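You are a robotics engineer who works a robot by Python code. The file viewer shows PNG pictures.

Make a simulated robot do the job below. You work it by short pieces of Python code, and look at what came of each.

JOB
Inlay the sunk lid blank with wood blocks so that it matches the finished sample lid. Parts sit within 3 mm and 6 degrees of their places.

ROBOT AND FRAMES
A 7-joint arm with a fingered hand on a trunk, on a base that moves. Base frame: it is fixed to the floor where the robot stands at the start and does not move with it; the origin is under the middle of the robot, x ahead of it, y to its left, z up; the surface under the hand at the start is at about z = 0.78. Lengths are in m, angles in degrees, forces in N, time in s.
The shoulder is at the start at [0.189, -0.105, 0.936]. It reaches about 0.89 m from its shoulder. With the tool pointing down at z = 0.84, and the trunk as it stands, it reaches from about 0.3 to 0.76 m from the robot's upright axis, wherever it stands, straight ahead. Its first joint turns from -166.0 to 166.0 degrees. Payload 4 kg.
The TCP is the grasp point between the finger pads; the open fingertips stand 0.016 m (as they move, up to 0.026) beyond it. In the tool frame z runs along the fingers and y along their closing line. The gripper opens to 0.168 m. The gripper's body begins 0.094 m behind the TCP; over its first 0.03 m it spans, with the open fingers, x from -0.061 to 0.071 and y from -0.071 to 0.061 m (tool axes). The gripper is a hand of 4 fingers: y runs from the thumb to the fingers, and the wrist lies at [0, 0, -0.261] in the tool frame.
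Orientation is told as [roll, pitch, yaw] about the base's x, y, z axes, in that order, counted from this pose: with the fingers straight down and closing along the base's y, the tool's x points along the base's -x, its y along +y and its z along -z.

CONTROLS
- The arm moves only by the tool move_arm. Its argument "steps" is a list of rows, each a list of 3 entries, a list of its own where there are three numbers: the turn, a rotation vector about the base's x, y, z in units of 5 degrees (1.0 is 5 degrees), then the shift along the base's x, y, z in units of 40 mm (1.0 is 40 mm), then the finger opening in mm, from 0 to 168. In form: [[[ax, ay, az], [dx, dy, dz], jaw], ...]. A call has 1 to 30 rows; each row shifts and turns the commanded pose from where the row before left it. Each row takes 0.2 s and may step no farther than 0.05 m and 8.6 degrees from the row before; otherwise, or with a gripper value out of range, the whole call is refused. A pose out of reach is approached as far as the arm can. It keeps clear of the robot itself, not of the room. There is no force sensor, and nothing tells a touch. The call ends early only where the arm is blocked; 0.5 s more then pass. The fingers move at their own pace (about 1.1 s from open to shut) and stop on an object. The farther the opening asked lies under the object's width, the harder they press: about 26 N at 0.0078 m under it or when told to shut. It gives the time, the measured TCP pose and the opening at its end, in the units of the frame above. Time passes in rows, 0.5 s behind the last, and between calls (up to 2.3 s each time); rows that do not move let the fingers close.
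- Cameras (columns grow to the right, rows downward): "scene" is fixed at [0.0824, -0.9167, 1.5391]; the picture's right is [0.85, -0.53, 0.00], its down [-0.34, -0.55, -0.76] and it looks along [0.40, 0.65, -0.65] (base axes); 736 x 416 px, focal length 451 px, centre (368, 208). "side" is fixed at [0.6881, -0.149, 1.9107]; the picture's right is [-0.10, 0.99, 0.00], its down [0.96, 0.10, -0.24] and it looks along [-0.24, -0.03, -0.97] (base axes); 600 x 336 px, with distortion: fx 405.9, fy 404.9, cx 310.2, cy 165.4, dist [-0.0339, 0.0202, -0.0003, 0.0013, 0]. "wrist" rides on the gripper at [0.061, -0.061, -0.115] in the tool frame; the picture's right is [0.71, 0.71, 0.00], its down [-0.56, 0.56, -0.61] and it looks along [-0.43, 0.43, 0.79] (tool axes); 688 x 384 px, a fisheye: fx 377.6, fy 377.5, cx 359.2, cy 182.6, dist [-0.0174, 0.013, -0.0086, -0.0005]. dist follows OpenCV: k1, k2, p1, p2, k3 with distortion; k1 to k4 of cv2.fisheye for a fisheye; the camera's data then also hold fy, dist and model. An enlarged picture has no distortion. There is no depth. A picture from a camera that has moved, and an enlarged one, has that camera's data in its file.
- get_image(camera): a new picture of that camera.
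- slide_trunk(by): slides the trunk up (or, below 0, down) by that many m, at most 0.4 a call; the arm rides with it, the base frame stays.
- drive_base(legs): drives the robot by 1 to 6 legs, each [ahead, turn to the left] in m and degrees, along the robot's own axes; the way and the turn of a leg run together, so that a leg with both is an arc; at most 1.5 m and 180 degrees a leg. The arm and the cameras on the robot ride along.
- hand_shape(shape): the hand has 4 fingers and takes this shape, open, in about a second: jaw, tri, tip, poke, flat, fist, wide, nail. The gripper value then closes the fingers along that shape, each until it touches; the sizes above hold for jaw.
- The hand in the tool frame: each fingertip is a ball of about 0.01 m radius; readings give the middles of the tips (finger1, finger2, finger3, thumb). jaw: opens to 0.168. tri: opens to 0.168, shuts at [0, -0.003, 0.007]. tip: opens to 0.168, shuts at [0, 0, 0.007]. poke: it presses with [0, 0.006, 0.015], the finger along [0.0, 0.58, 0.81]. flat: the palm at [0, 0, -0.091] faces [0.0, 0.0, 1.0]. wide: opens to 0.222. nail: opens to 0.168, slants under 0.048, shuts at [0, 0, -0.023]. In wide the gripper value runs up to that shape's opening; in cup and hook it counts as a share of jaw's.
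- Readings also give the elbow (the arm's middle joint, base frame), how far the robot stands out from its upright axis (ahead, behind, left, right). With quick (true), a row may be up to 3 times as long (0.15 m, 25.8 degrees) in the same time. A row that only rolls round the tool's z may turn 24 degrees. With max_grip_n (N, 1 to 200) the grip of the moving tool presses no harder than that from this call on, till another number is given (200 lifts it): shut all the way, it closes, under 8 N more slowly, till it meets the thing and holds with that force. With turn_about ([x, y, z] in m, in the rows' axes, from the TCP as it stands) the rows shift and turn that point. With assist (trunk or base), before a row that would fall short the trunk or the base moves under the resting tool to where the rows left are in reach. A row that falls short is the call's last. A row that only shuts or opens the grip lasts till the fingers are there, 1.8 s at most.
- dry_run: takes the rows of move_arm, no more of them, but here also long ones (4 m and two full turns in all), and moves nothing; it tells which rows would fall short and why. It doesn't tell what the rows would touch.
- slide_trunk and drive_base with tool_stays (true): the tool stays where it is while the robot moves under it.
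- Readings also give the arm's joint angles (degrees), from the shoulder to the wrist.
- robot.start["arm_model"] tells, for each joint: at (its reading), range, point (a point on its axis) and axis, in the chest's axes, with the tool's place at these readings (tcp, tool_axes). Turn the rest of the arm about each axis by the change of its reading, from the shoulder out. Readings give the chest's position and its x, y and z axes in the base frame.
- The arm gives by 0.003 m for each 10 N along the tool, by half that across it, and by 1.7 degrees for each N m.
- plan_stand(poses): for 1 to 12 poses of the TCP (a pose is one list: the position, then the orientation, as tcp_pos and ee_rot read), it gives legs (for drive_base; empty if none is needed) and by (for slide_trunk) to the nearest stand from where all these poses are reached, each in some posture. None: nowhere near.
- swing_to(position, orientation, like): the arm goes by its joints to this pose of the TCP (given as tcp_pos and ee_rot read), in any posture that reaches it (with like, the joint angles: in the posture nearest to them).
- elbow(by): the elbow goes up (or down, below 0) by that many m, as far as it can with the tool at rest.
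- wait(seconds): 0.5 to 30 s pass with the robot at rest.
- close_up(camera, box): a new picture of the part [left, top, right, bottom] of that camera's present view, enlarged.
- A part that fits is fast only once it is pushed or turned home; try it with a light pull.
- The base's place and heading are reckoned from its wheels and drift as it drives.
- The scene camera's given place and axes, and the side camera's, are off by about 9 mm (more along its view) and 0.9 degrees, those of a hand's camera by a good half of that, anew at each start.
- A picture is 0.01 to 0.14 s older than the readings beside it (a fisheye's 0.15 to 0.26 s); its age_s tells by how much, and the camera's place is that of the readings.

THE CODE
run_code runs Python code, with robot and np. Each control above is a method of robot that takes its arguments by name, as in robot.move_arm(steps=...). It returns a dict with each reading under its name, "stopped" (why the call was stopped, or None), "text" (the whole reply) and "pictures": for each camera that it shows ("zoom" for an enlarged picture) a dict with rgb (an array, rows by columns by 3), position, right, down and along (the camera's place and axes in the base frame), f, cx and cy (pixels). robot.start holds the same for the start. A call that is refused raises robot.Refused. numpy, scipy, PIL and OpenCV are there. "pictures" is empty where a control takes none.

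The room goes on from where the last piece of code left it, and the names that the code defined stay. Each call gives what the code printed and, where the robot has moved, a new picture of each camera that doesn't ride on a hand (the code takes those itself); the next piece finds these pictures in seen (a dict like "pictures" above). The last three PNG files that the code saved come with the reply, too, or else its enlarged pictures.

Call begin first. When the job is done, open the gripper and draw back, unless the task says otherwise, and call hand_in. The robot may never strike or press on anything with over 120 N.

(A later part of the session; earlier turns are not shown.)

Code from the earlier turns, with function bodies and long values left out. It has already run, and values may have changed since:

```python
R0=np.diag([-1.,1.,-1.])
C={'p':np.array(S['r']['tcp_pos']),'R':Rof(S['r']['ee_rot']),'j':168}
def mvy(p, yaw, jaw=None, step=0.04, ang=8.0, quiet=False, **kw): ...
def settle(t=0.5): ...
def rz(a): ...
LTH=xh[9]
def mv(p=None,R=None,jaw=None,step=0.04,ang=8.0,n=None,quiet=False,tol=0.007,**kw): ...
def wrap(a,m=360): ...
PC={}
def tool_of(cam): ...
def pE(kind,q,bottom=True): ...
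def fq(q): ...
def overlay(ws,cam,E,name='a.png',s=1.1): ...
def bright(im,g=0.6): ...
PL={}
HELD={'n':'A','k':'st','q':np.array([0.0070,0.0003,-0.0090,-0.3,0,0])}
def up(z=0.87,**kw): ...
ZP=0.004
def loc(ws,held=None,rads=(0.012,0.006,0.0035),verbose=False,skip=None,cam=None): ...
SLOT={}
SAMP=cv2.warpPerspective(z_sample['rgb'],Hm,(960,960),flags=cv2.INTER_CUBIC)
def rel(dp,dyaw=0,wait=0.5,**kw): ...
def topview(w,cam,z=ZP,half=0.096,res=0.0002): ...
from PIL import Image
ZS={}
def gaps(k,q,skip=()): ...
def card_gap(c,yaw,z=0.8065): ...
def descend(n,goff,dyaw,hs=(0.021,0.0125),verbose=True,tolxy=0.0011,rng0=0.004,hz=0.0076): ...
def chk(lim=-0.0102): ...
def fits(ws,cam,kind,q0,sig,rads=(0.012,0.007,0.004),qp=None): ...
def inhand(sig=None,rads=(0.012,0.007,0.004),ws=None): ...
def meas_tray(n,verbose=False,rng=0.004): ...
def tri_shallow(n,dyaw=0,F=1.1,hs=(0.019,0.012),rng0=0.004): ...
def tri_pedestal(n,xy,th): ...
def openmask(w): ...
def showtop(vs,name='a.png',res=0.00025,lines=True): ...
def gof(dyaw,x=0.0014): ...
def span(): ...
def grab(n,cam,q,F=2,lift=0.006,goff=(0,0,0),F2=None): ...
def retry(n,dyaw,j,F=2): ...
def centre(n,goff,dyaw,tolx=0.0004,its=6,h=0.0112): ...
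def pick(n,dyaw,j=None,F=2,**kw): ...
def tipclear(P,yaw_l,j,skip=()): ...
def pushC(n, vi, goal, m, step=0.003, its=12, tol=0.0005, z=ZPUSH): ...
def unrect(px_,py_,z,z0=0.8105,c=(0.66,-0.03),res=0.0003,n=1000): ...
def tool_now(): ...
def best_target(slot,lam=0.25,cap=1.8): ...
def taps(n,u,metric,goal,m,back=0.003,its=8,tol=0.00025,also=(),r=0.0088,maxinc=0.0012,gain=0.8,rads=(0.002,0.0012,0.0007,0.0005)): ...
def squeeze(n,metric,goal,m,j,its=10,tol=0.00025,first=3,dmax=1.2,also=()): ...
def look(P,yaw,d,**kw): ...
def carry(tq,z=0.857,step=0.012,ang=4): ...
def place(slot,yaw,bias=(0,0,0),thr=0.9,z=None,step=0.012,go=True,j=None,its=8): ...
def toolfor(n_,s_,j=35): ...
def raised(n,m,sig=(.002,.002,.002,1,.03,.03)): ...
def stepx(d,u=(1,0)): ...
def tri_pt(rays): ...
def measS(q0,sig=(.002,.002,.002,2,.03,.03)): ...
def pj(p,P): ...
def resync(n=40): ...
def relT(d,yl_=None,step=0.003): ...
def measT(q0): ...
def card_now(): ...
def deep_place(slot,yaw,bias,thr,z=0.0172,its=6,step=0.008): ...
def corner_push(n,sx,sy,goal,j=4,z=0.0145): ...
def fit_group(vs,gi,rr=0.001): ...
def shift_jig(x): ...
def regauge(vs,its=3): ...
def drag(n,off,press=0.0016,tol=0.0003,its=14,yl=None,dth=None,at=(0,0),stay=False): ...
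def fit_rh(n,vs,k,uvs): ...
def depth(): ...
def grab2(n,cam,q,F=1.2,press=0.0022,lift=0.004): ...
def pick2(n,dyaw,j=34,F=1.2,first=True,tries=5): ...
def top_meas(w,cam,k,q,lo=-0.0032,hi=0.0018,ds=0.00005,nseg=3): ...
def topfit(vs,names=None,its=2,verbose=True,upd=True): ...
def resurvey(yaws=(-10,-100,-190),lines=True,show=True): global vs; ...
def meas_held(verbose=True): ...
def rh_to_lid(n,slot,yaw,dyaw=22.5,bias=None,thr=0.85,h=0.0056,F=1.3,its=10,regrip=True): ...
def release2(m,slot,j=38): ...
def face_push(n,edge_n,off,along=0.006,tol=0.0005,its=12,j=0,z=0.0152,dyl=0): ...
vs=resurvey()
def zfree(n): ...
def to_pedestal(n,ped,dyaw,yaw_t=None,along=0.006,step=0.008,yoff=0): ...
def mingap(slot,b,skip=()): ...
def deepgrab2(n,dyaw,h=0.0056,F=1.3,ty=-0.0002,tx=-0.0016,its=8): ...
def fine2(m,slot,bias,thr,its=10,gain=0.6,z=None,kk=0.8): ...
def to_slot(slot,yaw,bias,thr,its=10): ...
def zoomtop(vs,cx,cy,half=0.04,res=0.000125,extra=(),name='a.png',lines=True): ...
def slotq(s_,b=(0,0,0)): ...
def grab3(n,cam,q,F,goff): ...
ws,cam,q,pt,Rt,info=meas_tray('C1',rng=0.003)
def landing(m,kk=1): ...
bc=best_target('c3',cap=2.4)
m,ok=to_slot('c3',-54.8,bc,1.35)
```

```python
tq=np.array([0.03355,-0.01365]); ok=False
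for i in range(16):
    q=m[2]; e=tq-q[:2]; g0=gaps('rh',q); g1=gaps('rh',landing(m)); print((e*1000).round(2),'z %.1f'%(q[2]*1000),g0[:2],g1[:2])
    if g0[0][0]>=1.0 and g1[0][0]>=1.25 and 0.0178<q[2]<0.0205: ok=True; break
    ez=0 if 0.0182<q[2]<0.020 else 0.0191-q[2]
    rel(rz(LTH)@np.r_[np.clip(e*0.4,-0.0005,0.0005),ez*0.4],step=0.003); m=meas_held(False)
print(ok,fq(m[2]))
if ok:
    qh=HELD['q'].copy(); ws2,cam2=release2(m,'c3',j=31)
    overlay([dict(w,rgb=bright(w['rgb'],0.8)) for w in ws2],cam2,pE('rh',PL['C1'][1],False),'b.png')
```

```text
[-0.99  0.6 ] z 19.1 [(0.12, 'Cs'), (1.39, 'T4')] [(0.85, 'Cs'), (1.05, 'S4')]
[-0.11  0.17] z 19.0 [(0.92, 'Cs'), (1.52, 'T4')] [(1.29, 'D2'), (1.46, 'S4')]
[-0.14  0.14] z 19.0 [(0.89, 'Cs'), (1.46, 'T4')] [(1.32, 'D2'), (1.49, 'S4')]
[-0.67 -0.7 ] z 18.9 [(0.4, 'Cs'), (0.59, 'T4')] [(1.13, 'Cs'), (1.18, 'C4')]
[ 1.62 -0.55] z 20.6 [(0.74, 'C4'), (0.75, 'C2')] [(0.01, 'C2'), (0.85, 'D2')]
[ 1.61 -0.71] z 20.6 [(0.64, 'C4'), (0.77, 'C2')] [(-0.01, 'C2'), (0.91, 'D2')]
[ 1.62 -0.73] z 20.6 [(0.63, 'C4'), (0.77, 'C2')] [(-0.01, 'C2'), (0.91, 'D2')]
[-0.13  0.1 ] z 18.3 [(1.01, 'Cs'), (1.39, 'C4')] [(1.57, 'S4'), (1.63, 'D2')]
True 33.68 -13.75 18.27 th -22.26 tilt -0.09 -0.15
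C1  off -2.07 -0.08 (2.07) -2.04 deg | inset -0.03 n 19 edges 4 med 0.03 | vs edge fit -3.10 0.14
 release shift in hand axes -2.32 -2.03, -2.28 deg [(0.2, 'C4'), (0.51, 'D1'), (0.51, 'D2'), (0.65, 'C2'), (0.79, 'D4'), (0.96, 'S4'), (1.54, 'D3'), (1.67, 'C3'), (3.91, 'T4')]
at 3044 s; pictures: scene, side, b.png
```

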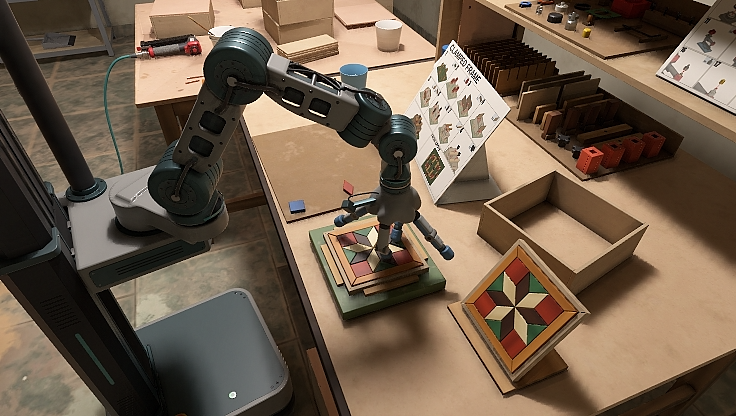

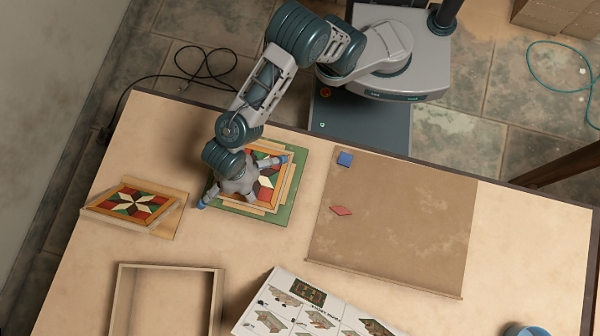

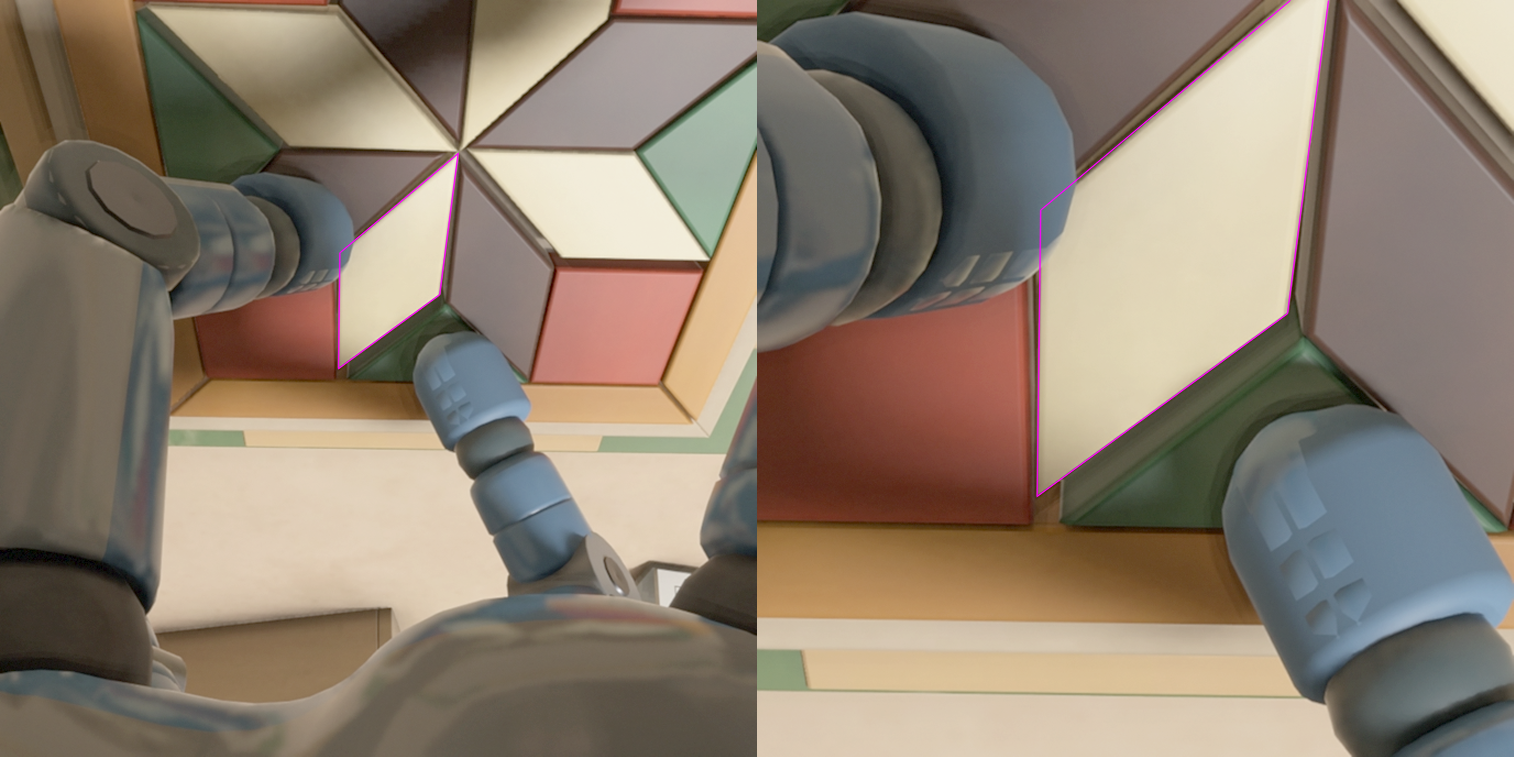

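```python
resurvey(yaws=(-10,-100,-190,-265),show=False)
showtop(vs,res=0.00022,lines=False)
```

```text
A   top -0.19 -0.71 (0.74) -0.06 | edge -0.10 -0.39 (0.40) -0.01
B   top  0.51  0.45 (0.68) -0.06 | edge  0.46  0.39 (0.61) -0.09
S1  top -0.17  0.15 (0.23) -0.20 | edge -0.60  0.09 (0.60) -0.16
T1  top -1.36  0.75 (1.55) -0.06 | edge -0.68  0.58 (0.89)  0.02
D4  top -0.89  0.53 (1.04) -0.16 | edge -0.38  0.09 (0.39) -0.46
Ds  top  0.62 -0.36 (0.72) -0.16 | edge  0.72 -0.36 (0.80) -0.17
T2  top -0.21 -1.01 (1.03) -0.10 | edge -0.42 -0.96 (1.05) -0.09
T3  top -0.72  0.88 (1.14)  0.07 | edge -1.02  0.89 (1.36)  0.32
S2  top -0.60 -0.78 (0.98)  0.47 | edge -1.17 -0.89 (1.47) -0.39
C4  top  0.39 -0.17 (0.43)  0.52 | edge  0.20  0.06 (0.21)  0.30
Cs  top  0.57  0.34 (0.66) -0.06 | edge  0.65  0.60 (0.89) -0.05
S3  top  1.03 -0.06 (1.03) -0.09 | edge  1.33  0.12 (1.34)  0.16
S4  top  0.96 -0.79 (1.24)  0.45 | edge  1.28 -1.08 (1.68)  0.02
T4  top  1.17  1.32 (1.76) -0.27 | edge  1.29  0.90 (1.57) -0.18
D3  top -1.08  0.71 (1.30)  0.71 | edge -0.95  0.70 (1.18)  0.94
C2  top -0.59  0.83 (1.02) -0.40 | edge -0.53  0.95 (1.09) -0.53
C3  top -1.32  1.18 (1.77) -0.21 | edge -1.27  1.26 (1.79) -0.31
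D1  top  1.48  0.71 (1.64)  0.47 | edge  0.12  0.36 (0.38) -0.24
D2  top -0.40 -1.31 (1.37)  0.21 | edge -0.74  0.00 (0.74) -0.23
C1  top -1.67 -0.64 (1.79) -1.41 | edge -1.73 -0.52 (1.81) -1.95
at 3057 s; pictures: scene, side, a.png
```

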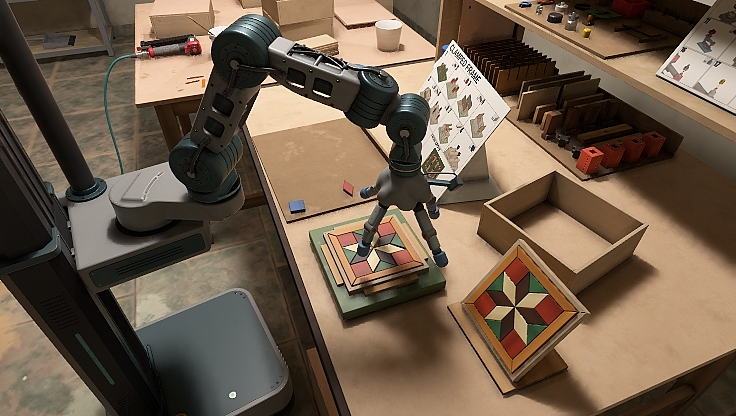

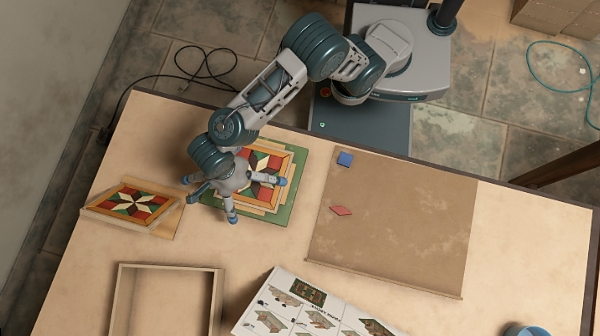

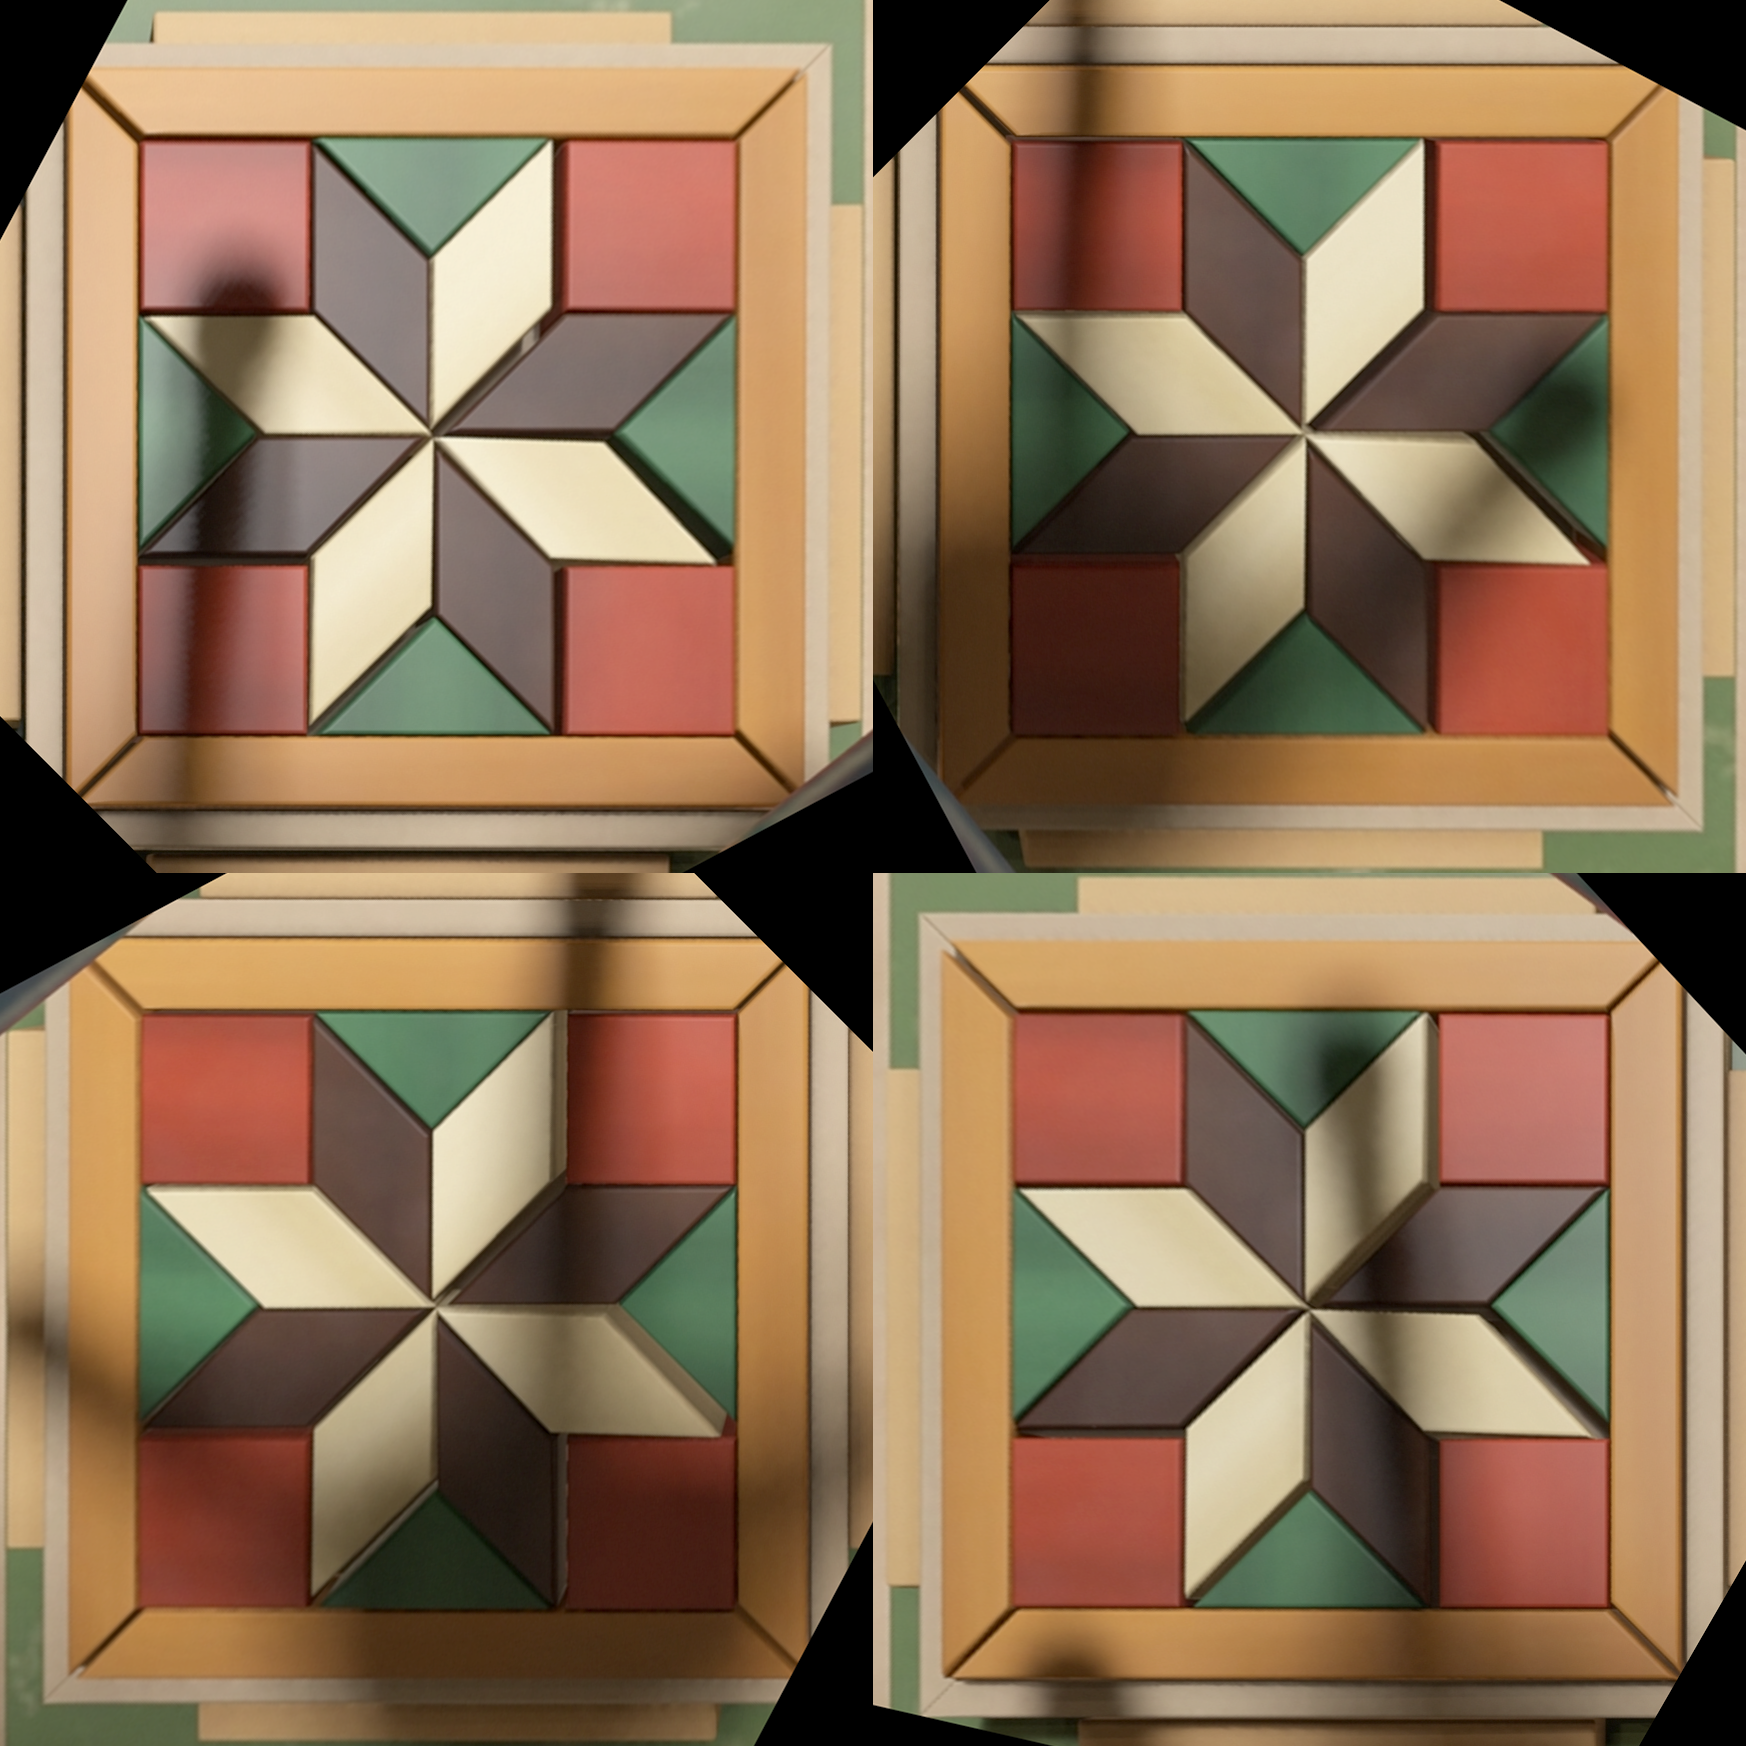

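```python
for n,(k,q) in PL.items():
    J=[];y=[]
    for w,cam,_ in vs:
        for p,nr,s_,i in top_meas(w,cam,k,q):
            v=(p-cam[0][:2])/(cam[0][2]-ZP); J.append([nr[0],nr[1],np.cross(np.r_[p-q[:2],0],np.r_[nr,0])[2]/0.02,1,v@nr]); y.append(s_)
    J=np.array(J);y=np.array(y);x=np.array([0,0,0,-0.0004,0])
    for _ in range(20):
        r=y-J@x; wt=1/(1+(r/0.0003)**2); x=np.linalg.solve(J.T@(J*wt[:,None])+np.eye(5)*0.02,J.T@(wt*y))
    o=(q[:2]+x[:2]-SLOT[n][:2])*1000
    print('%-3s off %5.2f %5.2f (%.2f) ang %5.2f dz %5.2f inset %.2f med %.2f'%(n,*o,np.linalg.norm(o),wrap(q[3]+np.degrees(x[2]/0.02)-SLOT[n][2],{'sq':90,'rh':180}.get(k,360)),x[4]*1e3,x[3]*1e3,np.median(abs(r))*1e3))
a=topview(vs[1][0],vs[1][1],res=0.0003); sm=np.array(Image.fromarray(np.array(SAMP)).resize((a.shape[1],a.shape[0])))
z=robot.close_up(camera='scene',box=[440,230,600,390])['pictures']['zoom']['rgb']; z=np.array(Image.fromarray(z).resize((a.shape[1],a.shape[0])))
Image.fromarray(np.hstack([a,sm[...,:3],z])).save('a.png')
```

```text
A   off -0.09 -0.57 (0.57) ang -0.04 dz  0.17 inset -0.18 med 0.15
B   off  0.49  0.49 (0.70) ang -0.07 dz -0.04 inset 0.03 med 0.14
S1  off -0.11  0.18 (0.21) ang -0.15 dz  0.09 inset -0.51 med 0.11
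T1  off -1.18  0.68 (1.37) ang -0.08 dz  0.27 inset -0.29 med 0.08
D4  off -0.89  0.56 (1.05) ang -0.23 dz -0.02 inset -0.51 med 0.21
Ds  off  0.62 -0.16 (0.64) ang -0.12 dz  0.46 inset -0.27 med 0.17
T2  off -0.17 -0.92 (0.93) ang -0.29 dz  0.38 inset -0.27 med 0.10
T3  off -0.69  0.93 (1.16) ang  0.09 dz  0.16 inset -0.21 med 0.15
S2  off -0.75 -0.81 (1.11) ang  0.44 dz -0.18 inset -0.48 med 0.35
C4  off  0.39 -0.15 (0.41) ang  0.28 dz  0.35 inset -0.10 med 0.07
Cs  off  0.48  0.42 (0.64) ang -0.04 dz  0.15 inset -0.22 med 0.09
S3  off  0.95 -0.05 (0.95) ang -0.08 dz  0.21 inset -0.29 med 0.10
S4  off  0.99 -0.80 (1.27) ang  0.46 dz -0.12 inset -0.36 med 0.15
T4  off  1.19  1.28 (1.74) ang -0.31 dz -0.11 inset -0.38 med 0.12
D3  off -1.09  0.67 (1.28) ang  0.73 dz -0.04 inset -0.62 med 0.16
C2  off -0.57  0.85 (1.02) ang -0.43 dz  0.16 inset 0.02 med 0.09
C3  off -1.32  1.15 (1.75) ang -0.17 dz  0.21 inset -0.00 med 0.08
D1  off  1.52  0.71 (1.68) ang  0.52 dz  0.21 inset -0.66 med 0.11
D2  off -0.58 -1.18 (1.31) ang  0.17 dz  0.21 inset -0.50 med 0.24
C1  off -1.72 -0.59 (1.82) ang -1.53 dz  0.23 inset -0.01 med 0.06
at 3057 s; pictures: a.png
```

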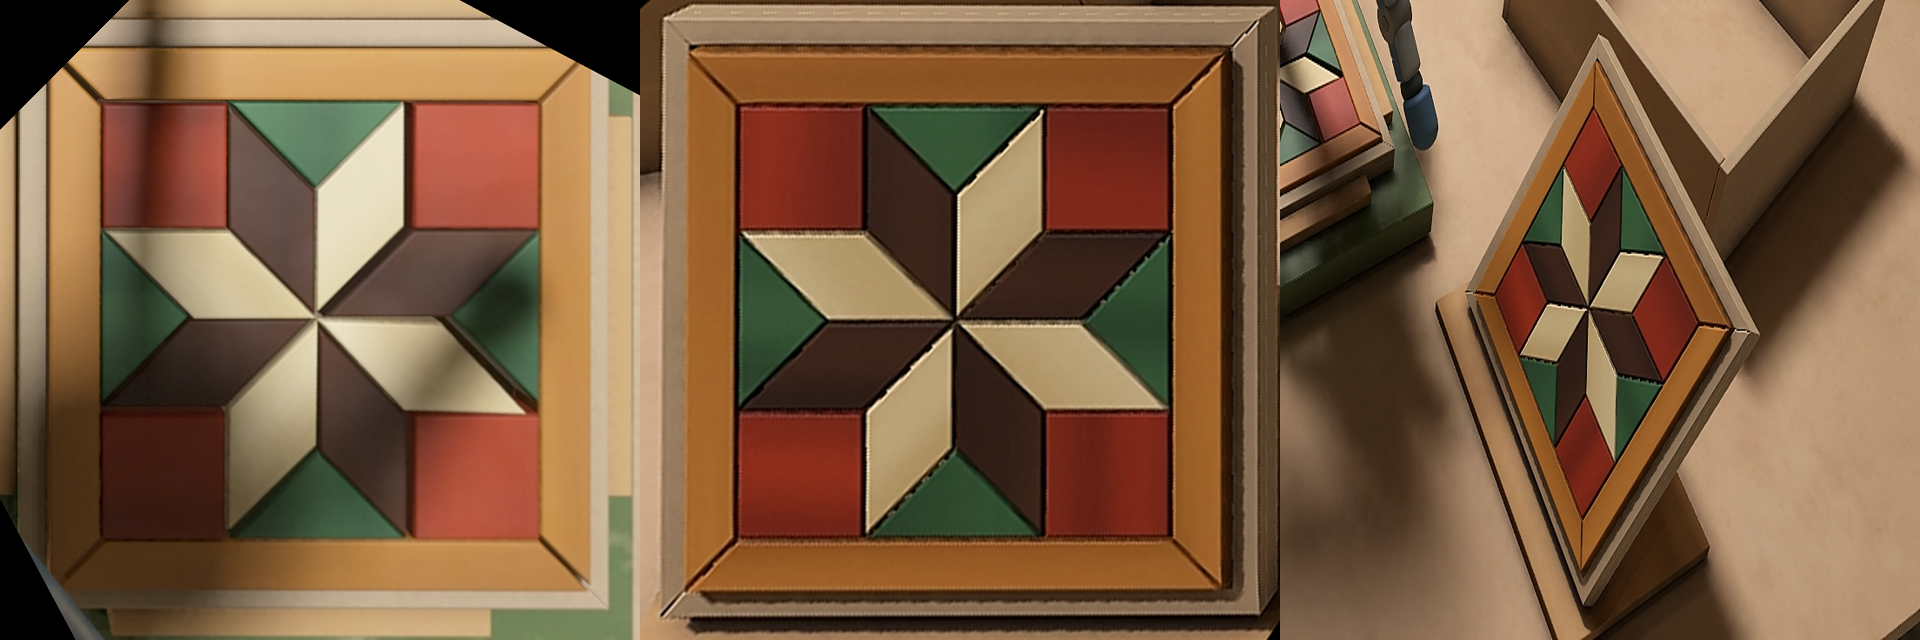

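```python
up(0.95)
mvy([0.47,-0.15,0.98],-140,quiet=True,tol=0.012,step=0.025,ang=6)
mvy([0.45,0.05,1.0],-45,quiet=True,tol=0.012,step=0.025,ang=6)
r=mv(jaw=168,n=1,quiet=True,tol=0.012); r=settle(1.0); print(r['tcp_pos'],r['gripper_width'])
rows=[]
for cn in ('scene','side'):
    now=robot.get_image(camera=cn)['pictures'][cn]['rgb']; old=robot.start['pictures'][cn]['rgb']
    im=np.hstack([old,now]); rows.append(np.array(Image.fromarray(im).resize((1840,int(im.shape[0]*1840/im.shape[1])))))
Image.fromarray(np.vstack(rows)).save('a.png')
z1=robot.close_up(camera='side',box=[190,115,370,245])['pictures']['zoom']['rgb']; Image.fromarray(z1).save('b.png')
```

```text
[0.4524, 0.0479, 0.9979] 0.1682
at 3069 s; pictures: scene, side, a.png, b.png
```

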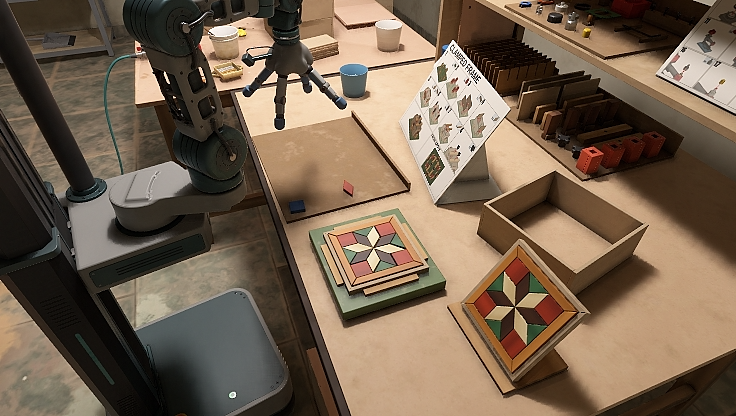

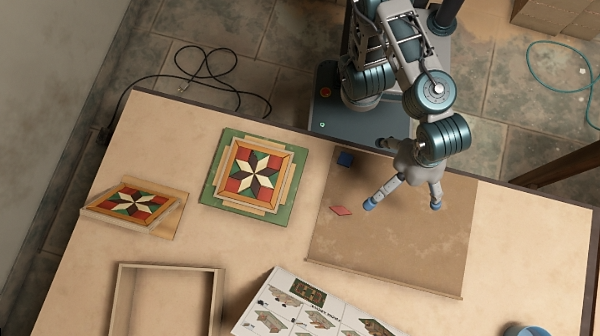

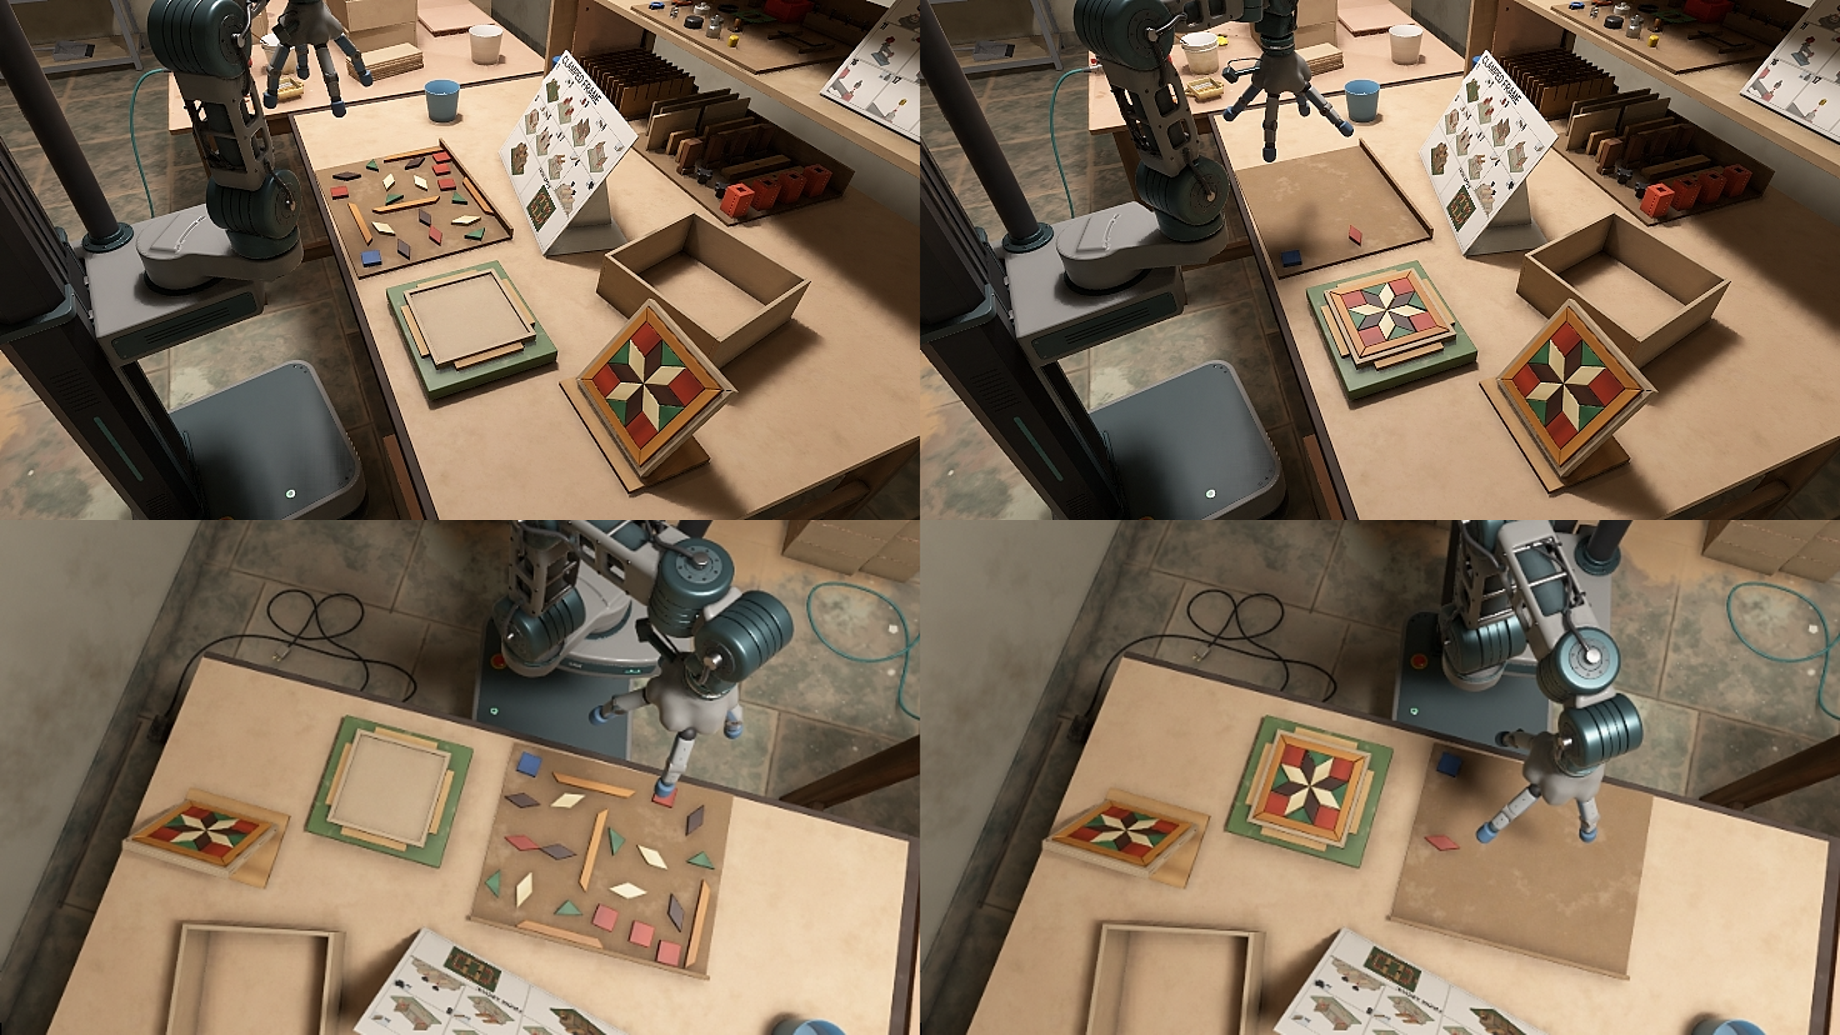

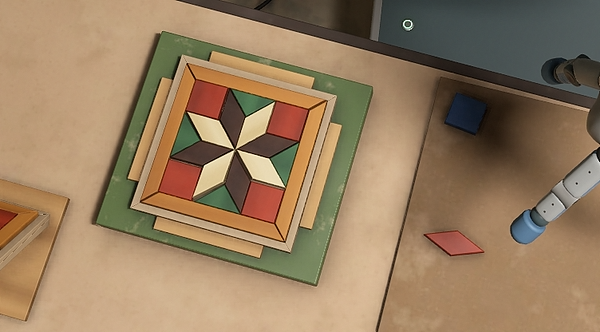

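Request:
hand_in()

```text
Handed in.
```

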